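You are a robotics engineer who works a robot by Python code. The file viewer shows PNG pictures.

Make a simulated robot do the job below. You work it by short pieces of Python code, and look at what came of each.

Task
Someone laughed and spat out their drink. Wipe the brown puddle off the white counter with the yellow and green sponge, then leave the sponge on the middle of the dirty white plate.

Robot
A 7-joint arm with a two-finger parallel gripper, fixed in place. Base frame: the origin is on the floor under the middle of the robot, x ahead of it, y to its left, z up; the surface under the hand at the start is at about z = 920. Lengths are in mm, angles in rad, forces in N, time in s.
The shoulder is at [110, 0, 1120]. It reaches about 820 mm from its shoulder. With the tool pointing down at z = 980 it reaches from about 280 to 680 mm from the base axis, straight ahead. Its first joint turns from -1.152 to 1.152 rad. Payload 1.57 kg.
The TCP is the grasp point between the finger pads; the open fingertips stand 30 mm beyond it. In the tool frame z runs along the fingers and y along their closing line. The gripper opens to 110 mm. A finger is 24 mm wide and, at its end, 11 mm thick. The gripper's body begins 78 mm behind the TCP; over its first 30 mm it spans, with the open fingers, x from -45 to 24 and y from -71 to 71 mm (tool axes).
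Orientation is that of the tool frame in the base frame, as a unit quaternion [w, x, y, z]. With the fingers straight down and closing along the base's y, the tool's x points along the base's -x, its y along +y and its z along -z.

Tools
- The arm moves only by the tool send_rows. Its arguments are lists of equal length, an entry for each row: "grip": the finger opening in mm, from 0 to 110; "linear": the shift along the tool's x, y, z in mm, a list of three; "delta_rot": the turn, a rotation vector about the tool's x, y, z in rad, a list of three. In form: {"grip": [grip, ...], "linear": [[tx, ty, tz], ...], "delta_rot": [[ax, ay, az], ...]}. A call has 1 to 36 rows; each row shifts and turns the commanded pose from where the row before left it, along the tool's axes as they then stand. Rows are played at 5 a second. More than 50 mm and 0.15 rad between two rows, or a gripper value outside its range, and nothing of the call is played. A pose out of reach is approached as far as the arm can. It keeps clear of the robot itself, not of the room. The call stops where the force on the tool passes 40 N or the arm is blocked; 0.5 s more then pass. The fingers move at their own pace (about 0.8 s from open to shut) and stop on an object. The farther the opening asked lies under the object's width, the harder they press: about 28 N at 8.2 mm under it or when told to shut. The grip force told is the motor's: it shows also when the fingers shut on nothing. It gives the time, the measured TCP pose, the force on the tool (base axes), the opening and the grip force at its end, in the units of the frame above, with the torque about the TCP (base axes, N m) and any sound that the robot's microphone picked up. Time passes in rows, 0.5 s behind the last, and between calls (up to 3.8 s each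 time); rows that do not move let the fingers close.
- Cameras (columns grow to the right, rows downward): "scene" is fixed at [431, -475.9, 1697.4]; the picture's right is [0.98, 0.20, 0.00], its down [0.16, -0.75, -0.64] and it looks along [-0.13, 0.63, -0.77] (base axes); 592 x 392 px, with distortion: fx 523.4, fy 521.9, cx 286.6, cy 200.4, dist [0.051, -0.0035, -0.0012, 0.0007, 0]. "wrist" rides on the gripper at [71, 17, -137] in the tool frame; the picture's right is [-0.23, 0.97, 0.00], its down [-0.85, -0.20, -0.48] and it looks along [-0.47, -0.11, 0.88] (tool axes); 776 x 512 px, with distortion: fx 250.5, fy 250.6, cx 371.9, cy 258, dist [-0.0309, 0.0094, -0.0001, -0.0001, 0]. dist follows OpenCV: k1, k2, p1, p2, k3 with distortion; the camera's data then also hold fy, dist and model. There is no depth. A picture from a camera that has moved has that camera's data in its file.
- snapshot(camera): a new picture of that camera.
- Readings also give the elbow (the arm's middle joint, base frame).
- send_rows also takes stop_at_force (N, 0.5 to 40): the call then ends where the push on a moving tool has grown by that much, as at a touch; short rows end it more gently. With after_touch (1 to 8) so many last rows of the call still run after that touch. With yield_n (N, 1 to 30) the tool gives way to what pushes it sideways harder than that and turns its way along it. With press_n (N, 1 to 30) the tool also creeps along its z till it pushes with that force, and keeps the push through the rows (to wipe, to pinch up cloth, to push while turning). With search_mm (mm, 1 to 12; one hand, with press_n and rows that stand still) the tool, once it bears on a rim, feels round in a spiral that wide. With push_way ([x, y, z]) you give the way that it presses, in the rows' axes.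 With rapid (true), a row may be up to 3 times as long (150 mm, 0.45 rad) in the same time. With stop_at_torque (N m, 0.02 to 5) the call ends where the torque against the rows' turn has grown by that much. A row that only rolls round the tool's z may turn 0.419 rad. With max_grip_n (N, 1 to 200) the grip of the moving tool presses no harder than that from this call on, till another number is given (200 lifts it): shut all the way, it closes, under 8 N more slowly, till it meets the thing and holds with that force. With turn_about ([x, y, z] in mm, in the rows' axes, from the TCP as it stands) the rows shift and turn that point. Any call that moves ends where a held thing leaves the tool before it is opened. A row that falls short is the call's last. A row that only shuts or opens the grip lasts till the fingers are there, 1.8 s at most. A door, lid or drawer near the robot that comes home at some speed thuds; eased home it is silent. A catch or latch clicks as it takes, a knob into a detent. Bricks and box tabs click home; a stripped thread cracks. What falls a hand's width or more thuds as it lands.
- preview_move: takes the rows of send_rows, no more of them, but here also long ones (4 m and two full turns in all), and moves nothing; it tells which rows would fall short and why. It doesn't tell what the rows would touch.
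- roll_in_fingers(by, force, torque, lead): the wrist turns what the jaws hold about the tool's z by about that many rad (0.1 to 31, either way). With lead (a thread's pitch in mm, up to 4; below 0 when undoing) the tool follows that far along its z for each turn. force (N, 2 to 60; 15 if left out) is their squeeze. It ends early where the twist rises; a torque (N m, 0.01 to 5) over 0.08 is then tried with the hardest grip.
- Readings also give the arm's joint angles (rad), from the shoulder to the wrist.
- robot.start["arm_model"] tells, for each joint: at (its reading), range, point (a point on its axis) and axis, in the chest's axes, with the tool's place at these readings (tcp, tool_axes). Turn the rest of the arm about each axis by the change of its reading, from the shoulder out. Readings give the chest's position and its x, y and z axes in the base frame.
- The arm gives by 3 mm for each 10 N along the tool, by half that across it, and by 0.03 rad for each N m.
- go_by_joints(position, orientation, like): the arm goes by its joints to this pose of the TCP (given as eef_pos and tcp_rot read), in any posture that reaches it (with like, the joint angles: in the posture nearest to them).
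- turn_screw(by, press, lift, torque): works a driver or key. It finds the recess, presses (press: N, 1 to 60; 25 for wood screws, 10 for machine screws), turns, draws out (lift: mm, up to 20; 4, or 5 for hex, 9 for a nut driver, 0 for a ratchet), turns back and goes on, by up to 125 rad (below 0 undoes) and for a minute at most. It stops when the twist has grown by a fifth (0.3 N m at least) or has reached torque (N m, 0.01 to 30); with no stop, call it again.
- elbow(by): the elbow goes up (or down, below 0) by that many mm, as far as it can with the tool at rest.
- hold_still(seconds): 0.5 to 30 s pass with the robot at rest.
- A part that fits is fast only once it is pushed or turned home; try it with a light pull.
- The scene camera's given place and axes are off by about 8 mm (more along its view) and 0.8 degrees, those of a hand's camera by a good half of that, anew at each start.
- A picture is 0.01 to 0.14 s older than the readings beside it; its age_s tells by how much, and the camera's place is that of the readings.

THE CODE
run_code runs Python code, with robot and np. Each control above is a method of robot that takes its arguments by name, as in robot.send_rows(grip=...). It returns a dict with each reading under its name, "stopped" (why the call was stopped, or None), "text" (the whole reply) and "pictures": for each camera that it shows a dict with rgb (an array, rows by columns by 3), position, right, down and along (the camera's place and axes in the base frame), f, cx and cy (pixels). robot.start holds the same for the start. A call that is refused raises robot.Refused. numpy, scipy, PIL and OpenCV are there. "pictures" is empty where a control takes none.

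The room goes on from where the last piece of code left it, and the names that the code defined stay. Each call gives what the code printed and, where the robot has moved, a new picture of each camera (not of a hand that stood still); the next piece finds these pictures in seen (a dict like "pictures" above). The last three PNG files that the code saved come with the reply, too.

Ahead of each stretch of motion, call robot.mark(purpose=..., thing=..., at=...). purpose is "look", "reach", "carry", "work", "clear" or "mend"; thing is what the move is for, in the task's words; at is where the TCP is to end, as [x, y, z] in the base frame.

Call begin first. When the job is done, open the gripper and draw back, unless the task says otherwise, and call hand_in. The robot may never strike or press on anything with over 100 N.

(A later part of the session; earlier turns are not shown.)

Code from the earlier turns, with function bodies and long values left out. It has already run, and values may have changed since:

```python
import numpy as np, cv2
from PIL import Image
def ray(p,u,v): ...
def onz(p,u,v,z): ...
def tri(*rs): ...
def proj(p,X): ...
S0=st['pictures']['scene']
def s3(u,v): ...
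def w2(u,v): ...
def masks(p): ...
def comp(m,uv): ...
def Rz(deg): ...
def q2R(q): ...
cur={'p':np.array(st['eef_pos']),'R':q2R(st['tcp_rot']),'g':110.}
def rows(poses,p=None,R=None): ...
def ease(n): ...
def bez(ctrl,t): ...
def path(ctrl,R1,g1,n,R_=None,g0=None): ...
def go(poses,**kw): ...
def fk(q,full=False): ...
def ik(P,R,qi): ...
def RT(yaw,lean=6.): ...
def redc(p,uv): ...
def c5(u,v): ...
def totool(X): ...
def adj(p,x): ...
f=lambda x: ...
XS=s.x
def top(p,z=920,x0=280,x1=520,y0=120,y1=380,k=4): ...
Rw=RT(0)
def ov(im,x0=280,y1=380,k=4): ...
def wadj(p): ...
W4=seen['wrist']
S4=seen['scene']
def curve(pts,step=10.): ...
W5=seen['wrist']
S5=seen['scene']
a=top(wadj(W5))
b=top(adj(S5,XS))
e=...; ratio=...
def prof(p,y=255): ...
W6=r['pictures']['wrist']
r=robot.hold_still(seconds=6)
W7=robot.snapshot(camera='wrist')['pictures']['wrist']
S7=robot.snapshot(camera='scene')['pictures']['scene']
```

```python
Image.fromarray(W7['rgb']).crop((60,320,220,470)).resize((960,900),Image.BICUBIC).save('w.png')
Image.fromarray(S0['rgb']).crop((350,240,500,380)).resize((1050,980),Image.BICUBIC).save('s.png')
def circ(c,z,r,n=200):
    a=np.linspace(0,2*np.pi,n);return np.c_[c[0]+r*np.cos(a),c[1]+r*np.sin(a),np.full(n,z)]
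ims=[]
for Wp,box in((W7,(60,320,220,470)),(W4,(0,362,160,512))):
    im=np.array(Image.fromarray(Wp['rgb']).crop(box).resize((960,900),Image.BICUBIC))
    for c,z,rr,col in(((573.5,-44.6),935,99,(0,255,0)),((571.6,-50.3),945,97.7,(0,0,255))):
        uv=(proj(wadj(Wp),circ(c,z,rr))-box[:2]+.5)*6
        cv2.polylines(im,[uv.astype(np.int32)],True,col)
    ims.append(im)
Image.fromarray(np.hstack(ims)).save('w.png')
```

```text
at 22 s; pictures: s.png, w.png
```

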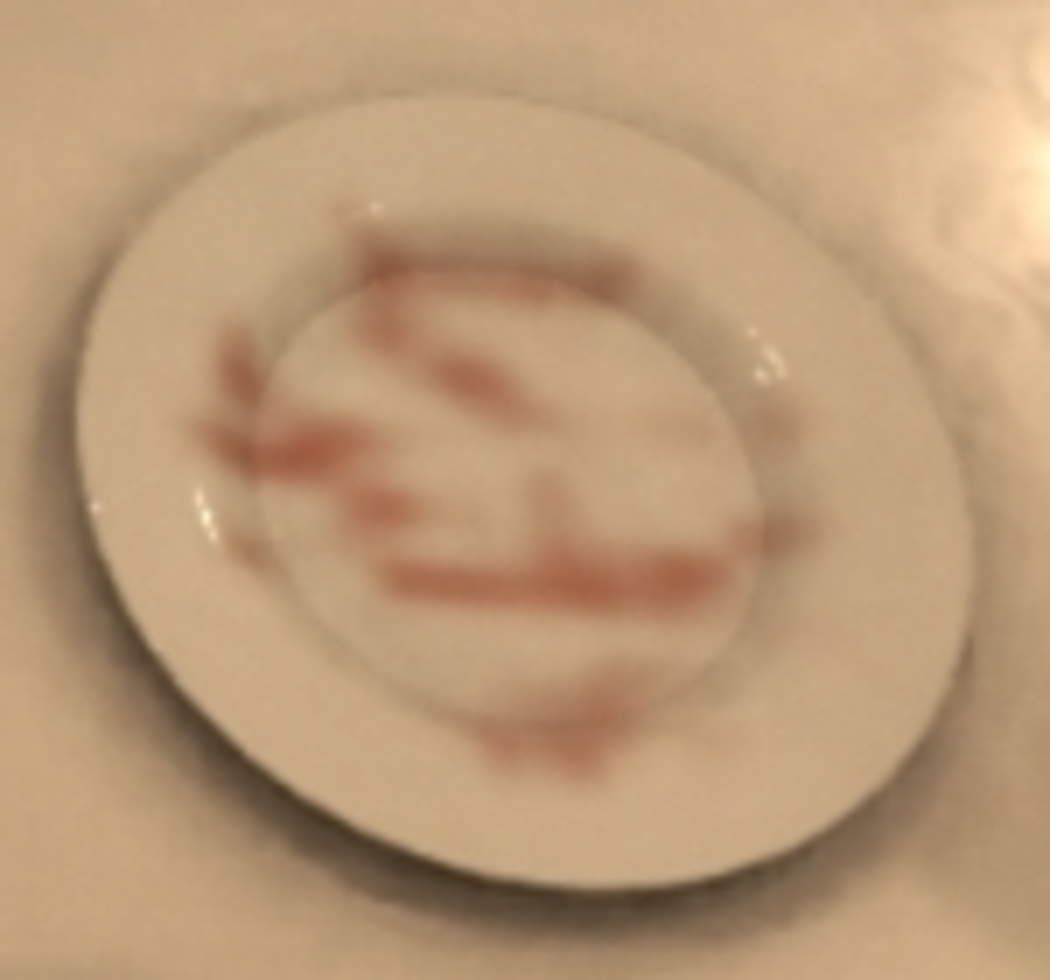

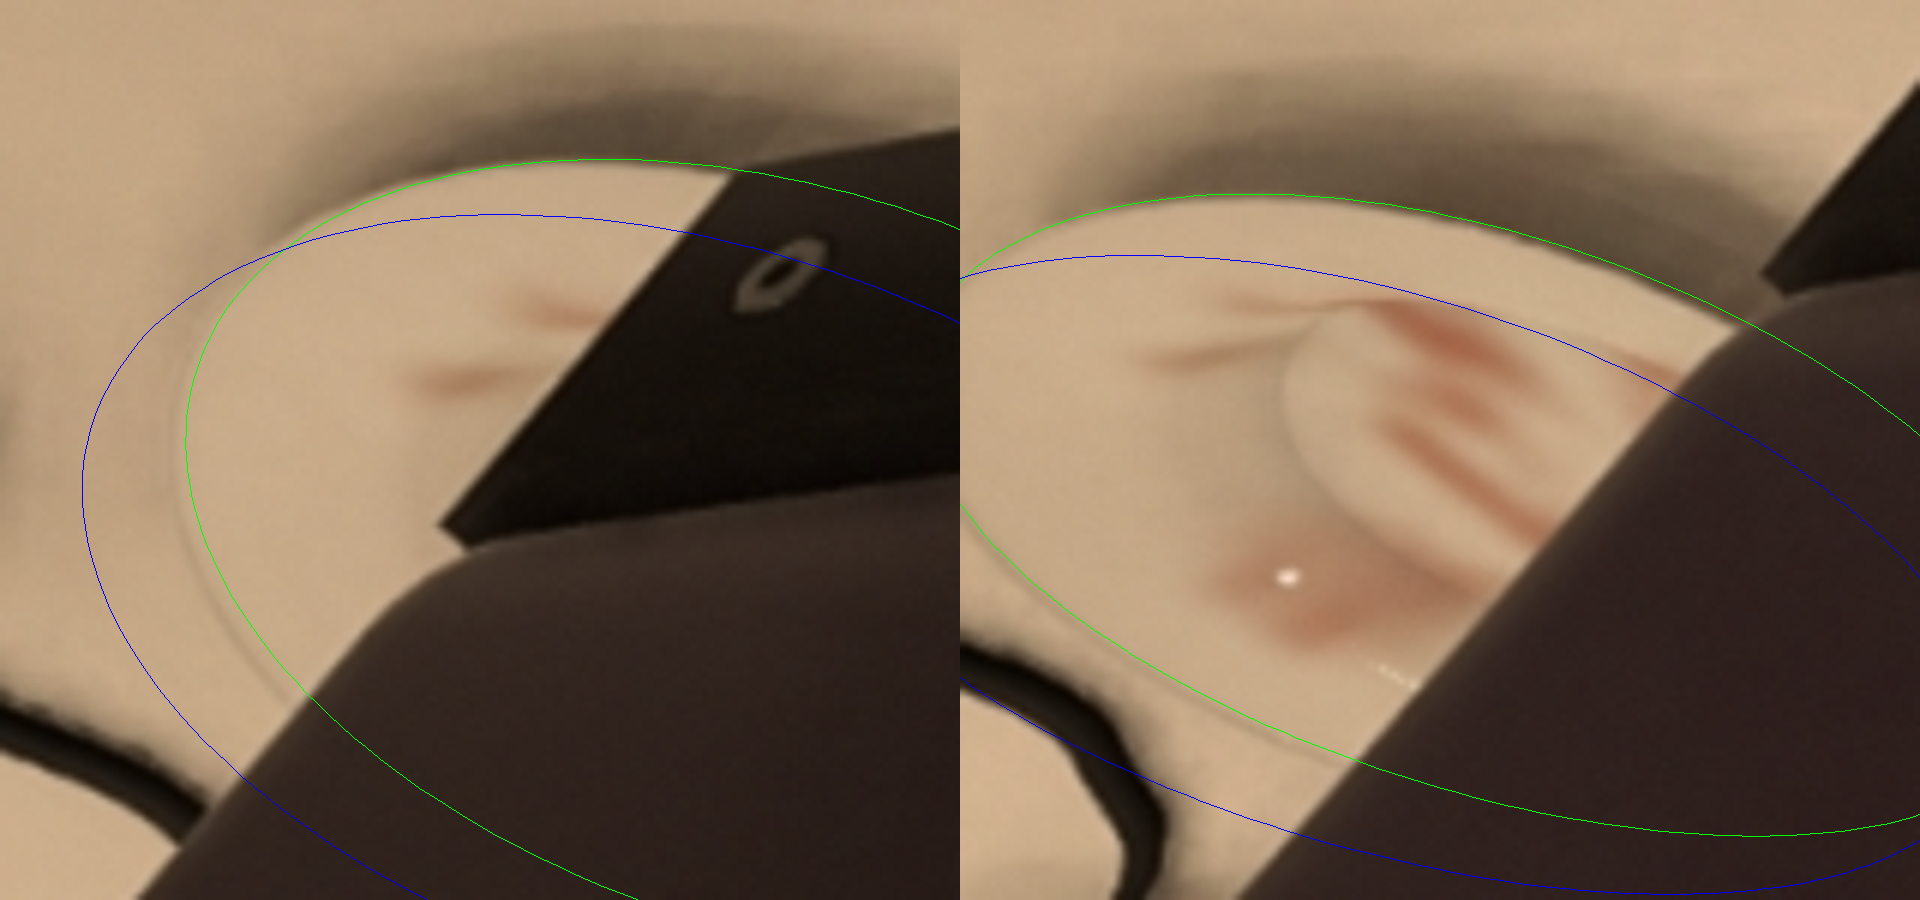

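```python
p0=cur['p'].copy();T=np.array([577,-45,982.])
ps=path([p0,p0+[0,0,70],T+[-20,28,50],T],Rw,44,12)
t=robot.preview_move(**rows(ps+[(T-[0,0,20],Rw,44)]))['text'];print(t)
if 'every row is in reach' in t:
    robot.mark(purpose='carry',thing='sponge to the middle of the dirty white plate',at=[577,-45,966])
    r=go(ps)
    S8=robot.snapshot(camera='scene')['pictures']['scene'];W8=robot.snapshot(camera='wrist')['pictures']['wrist']
    Image.fromarray(top(adj(S8,XS),y0=90)).save('t.png')
    im=W8['rgb'].copy();im=cv2.resize(im,None,fx=2,fy=2,interpolation=cv2.INTER_CUBIC)
    cv2.polylines(im,[((proj(wadj(W8),circ((573.5,-45),936,99))+.5)*2).astype(np.int32)],True,(0,255,0))
    Image.fromarray(im).save('w.png')
```

```text
every row is in reach
time: 24.9
eef_pos: [575.6, -46.7, 982.3]
tcp_rot: [-0.053, -0.001, 0.999, 0.0]
force: [0.3, 0.4, -0.4]
ft_torque: [0.0, 0.03, -0.01]
width: 46.0
grasp_force: 6.3
joint angles: [0.061, 0.838, 0.119, 1.302, -0.096, 1.112, 0.07]
elbow: [373.8, -10.9, 1328.3]
joints allow a turn about the tool's z of: [3.491, -3.665]
chest position: [110.6, 0.5, 1120.4]
chest axes: [[1.0, 0.0, 0.0], [0.0, 1.0, 0.0], [0.0, 0.0, 1.0]]
at 25 s; pictures: scene, wrist, t.png, w.png
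```

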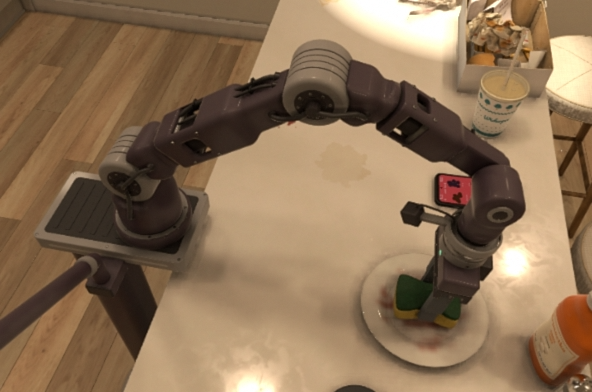

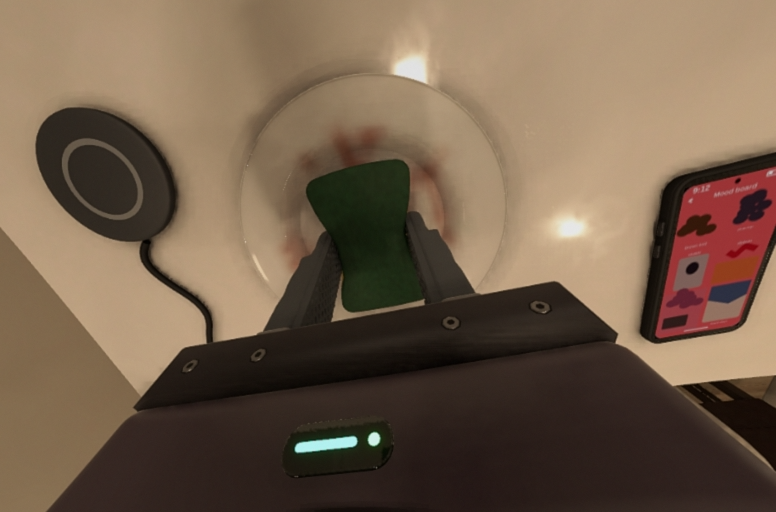

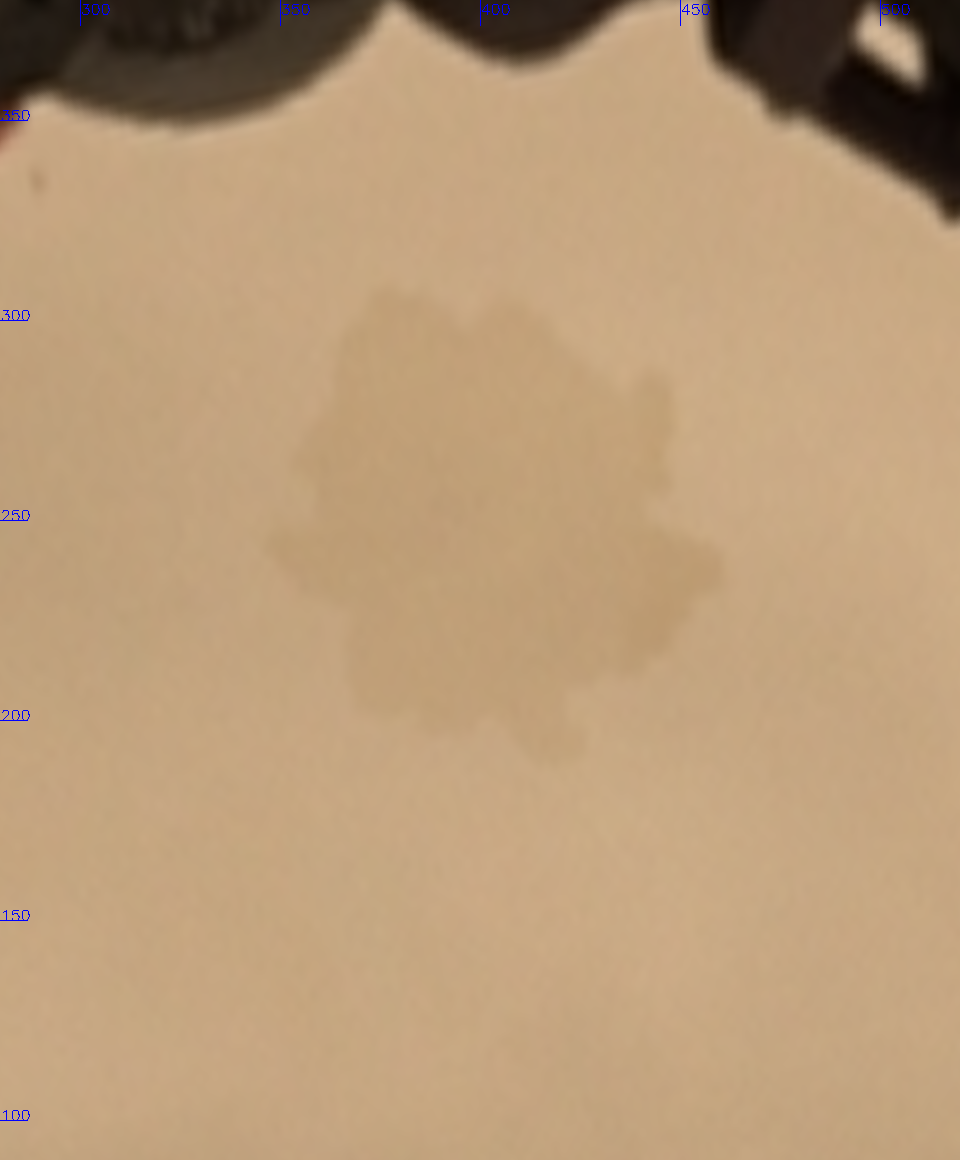

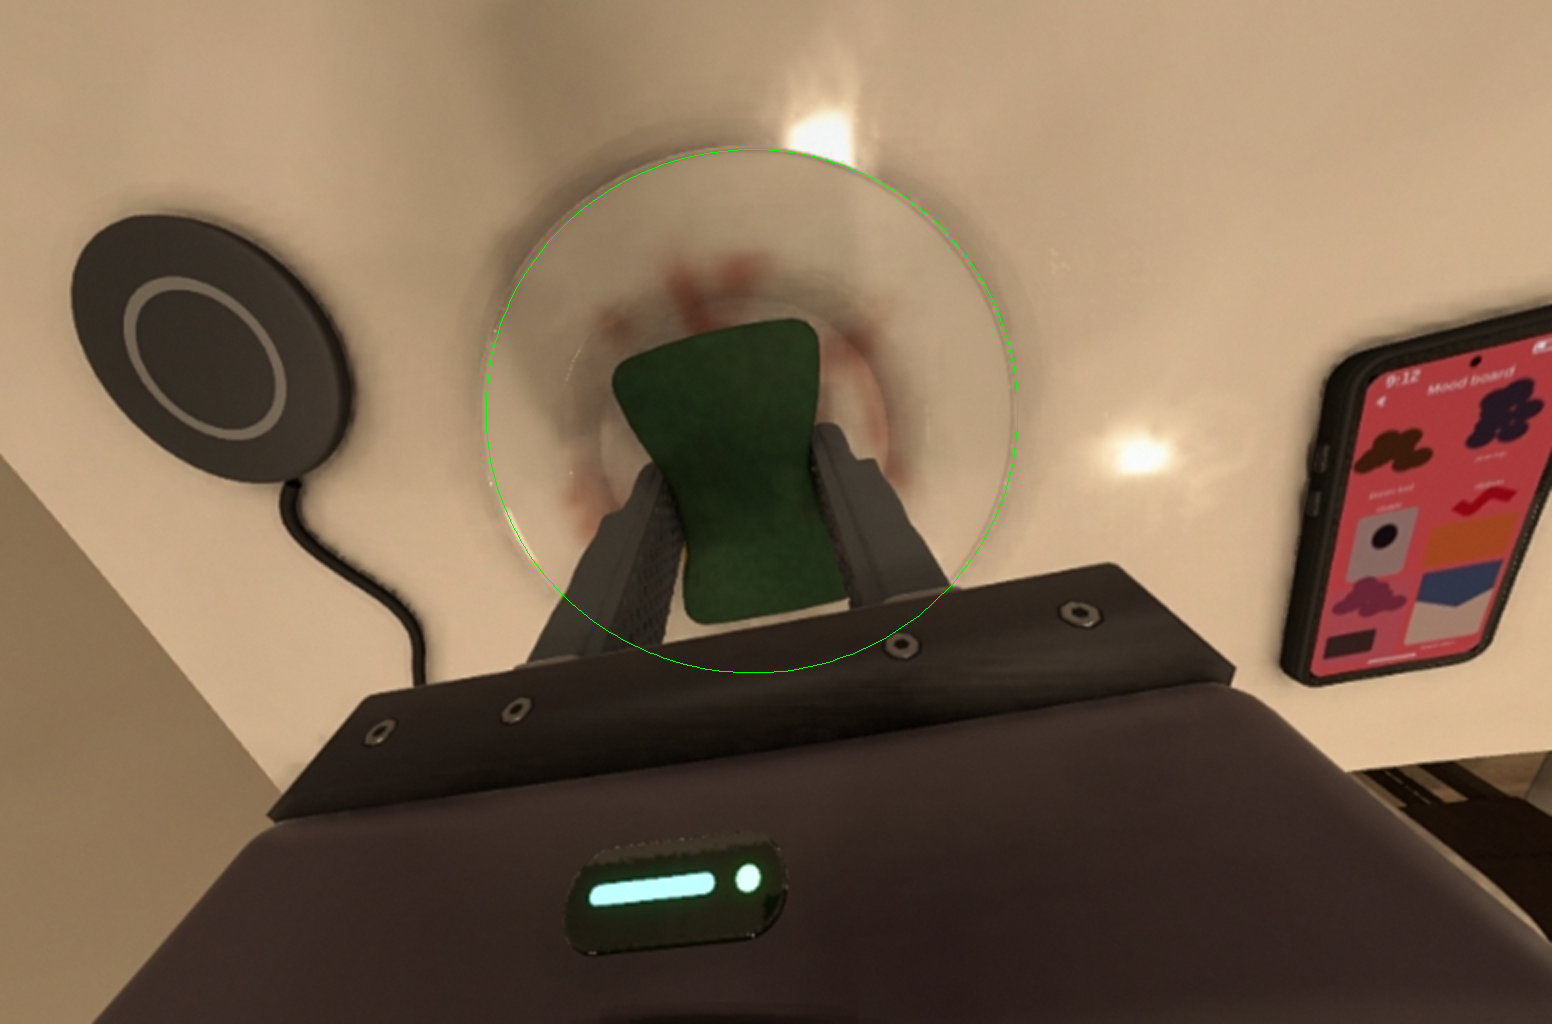

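```python
p0=cur['p'].copy();E=np.array([576,-45.8,962.])
robot.mark(purpose='carry',thing='sponge onto the middle of the dirty white plate',at=[576,-46,965])
r=go([(p0+(E-p0)*t,Rw,44) for t in (.25,.5,.7,.85,1)],stop_at_force=2)
print(r['stopped'])
```

```text
time: 26.4
eef_pos: [575.2, -45.6, 969.1]
tcp_rot: [-0.052, -0.001, 0.999, 0.0]
force: [-0.3, -1.3, 1.3]
ft_torque: [0.01, -0.02, 0.01]
width: 45.9
grasp_force: 7.2
joint angles: [0.058, 0.855, 0.115, 1.319, -0.096, 1.075, 0.072]
elbow: [380.0, -8.2, 1319.4]
joints allow a turn about the tool's z of: [3.491, -3.665]
chest position: [110.6, 0.5, 1120.4]
chest axes: [[1.0, 0.0, 0.0], [0.0, 1.0, 0.0], [0.0, 0.0, 1.0]]
stopped in row 5: the force on the tool changed by as much as was asked; the commanded pose now lies on the row's line, as far along as the tool got
stopped in row 5: the force on the tool changed by as much as was asked; the commanded pose now lies on the row's line, as far along as the tool got
at 26 s; pictures: scene, wrist
```

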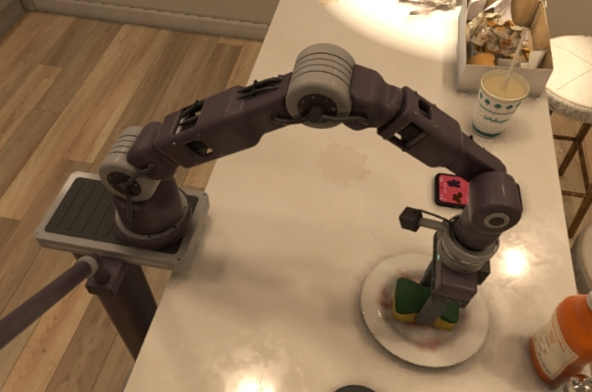

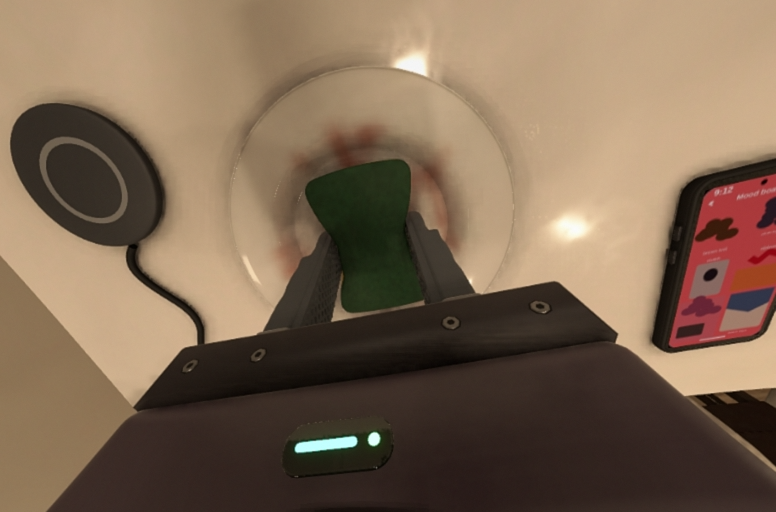

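```python
p0=cur['p'].copy();U=np.array([525,-30,1095.])
ps=[(p0,Rw,64),(p0,Rw,82),(p0,Rw,82)]+path([p0,p0+[4,0,85],U],Rw,100,7,g0=82)
t=robot.preview_move(**rows(ps))['text'];print(t)
if 'every row is in reach' in t:
    robot.mark(purpose='clear',thing='sponge on the plate',at=U.tolist())
    r=go(ps)
```

```text
every row is in reach
time: 29.1
eef_pos: [527.9, -31.0, 1094.9]
tcp_rot: [-0.053, 0.001, 0.999, -0.002]
force: [0.7, -0.4, -0.1]
ft_torque: [0.01, -0.01, 0.05]
width: 99.2
grasp_force: 0.1
joint angles: [0.038, 0.562, 0.124, 1.368, -0.065, 1.321, 0.094]
elbow: [314.3, -5.2, 1389.9]
joints allow a turn about the tool's z of: [3.491, -4.014]
chest position: [110.6, 0.5, 1120.4]
chest axes: [[1.0, 0.0, 0.0], [0.0, 1.0, 0.0], [0.0, 0.0, 1.0]]
at 29 s; pictures: scene, wrist
```

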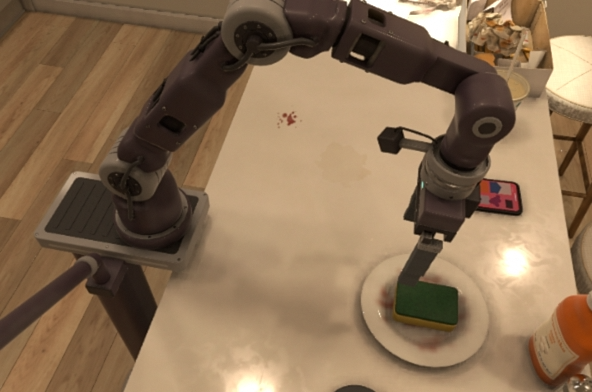

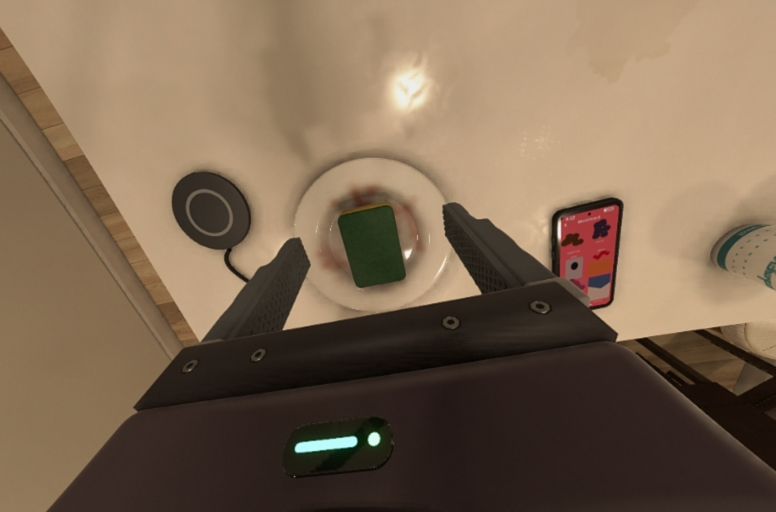

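```python
W9=seen['wrist'];S9=seen['scene']
c=comp(masks(W9)[0],(372,245));P=np.array([onz(wadj(W9),u,v,956) for u,v in c]);print('sponge',cv2.minAreaRect(P[:,:2].astype(np.float32)))
print(prof(adj(S8,XS)));print(prof(adj(S9,XS)))
a=top(adj(S9,XS),x0=240,x1=700,y0=-170,y1=400,k=2);b=top(adj(S0,XS),x0=240,x1=700,y0=-170,y1=400,k=2)
Image.fromarray(np.hstack([b,a])).save('t.png')
```

```text
sponge ((573.8043212890625, -45.02764129638672), (61.5756950378418, 92.24895477294922), 89.47621154785156)
0.647 0.644 0.651 0.627 0.616 0.621 0.624 0.617 0.621 0.622 0.624 0.624 0.656 0.659
0.646 0.649 0.645 0.639 0.630 0.632 0.632 0.634 0.635 0.641 0.636 0.637 0.654 0.657
at 29 s; pictures: t.png
```

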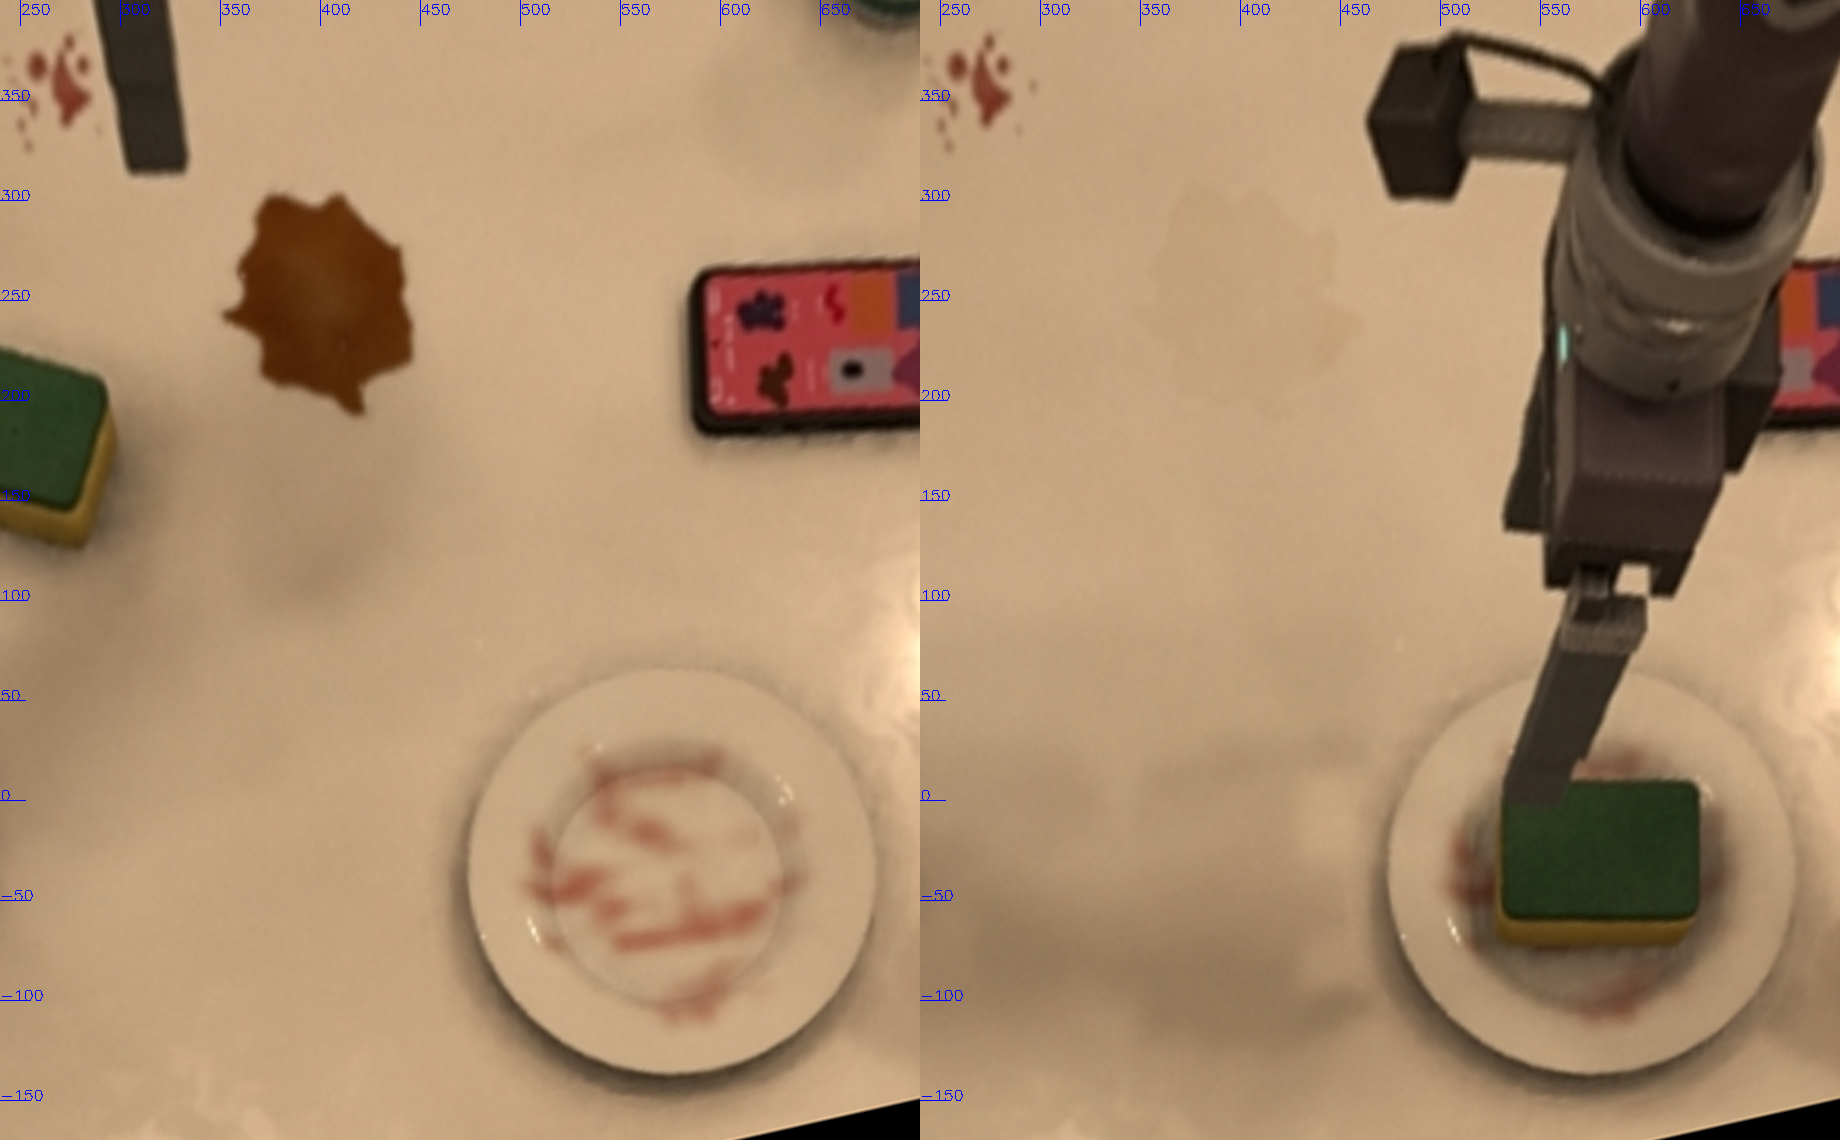

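Request:
hand_in()

```text
Handed in.
```

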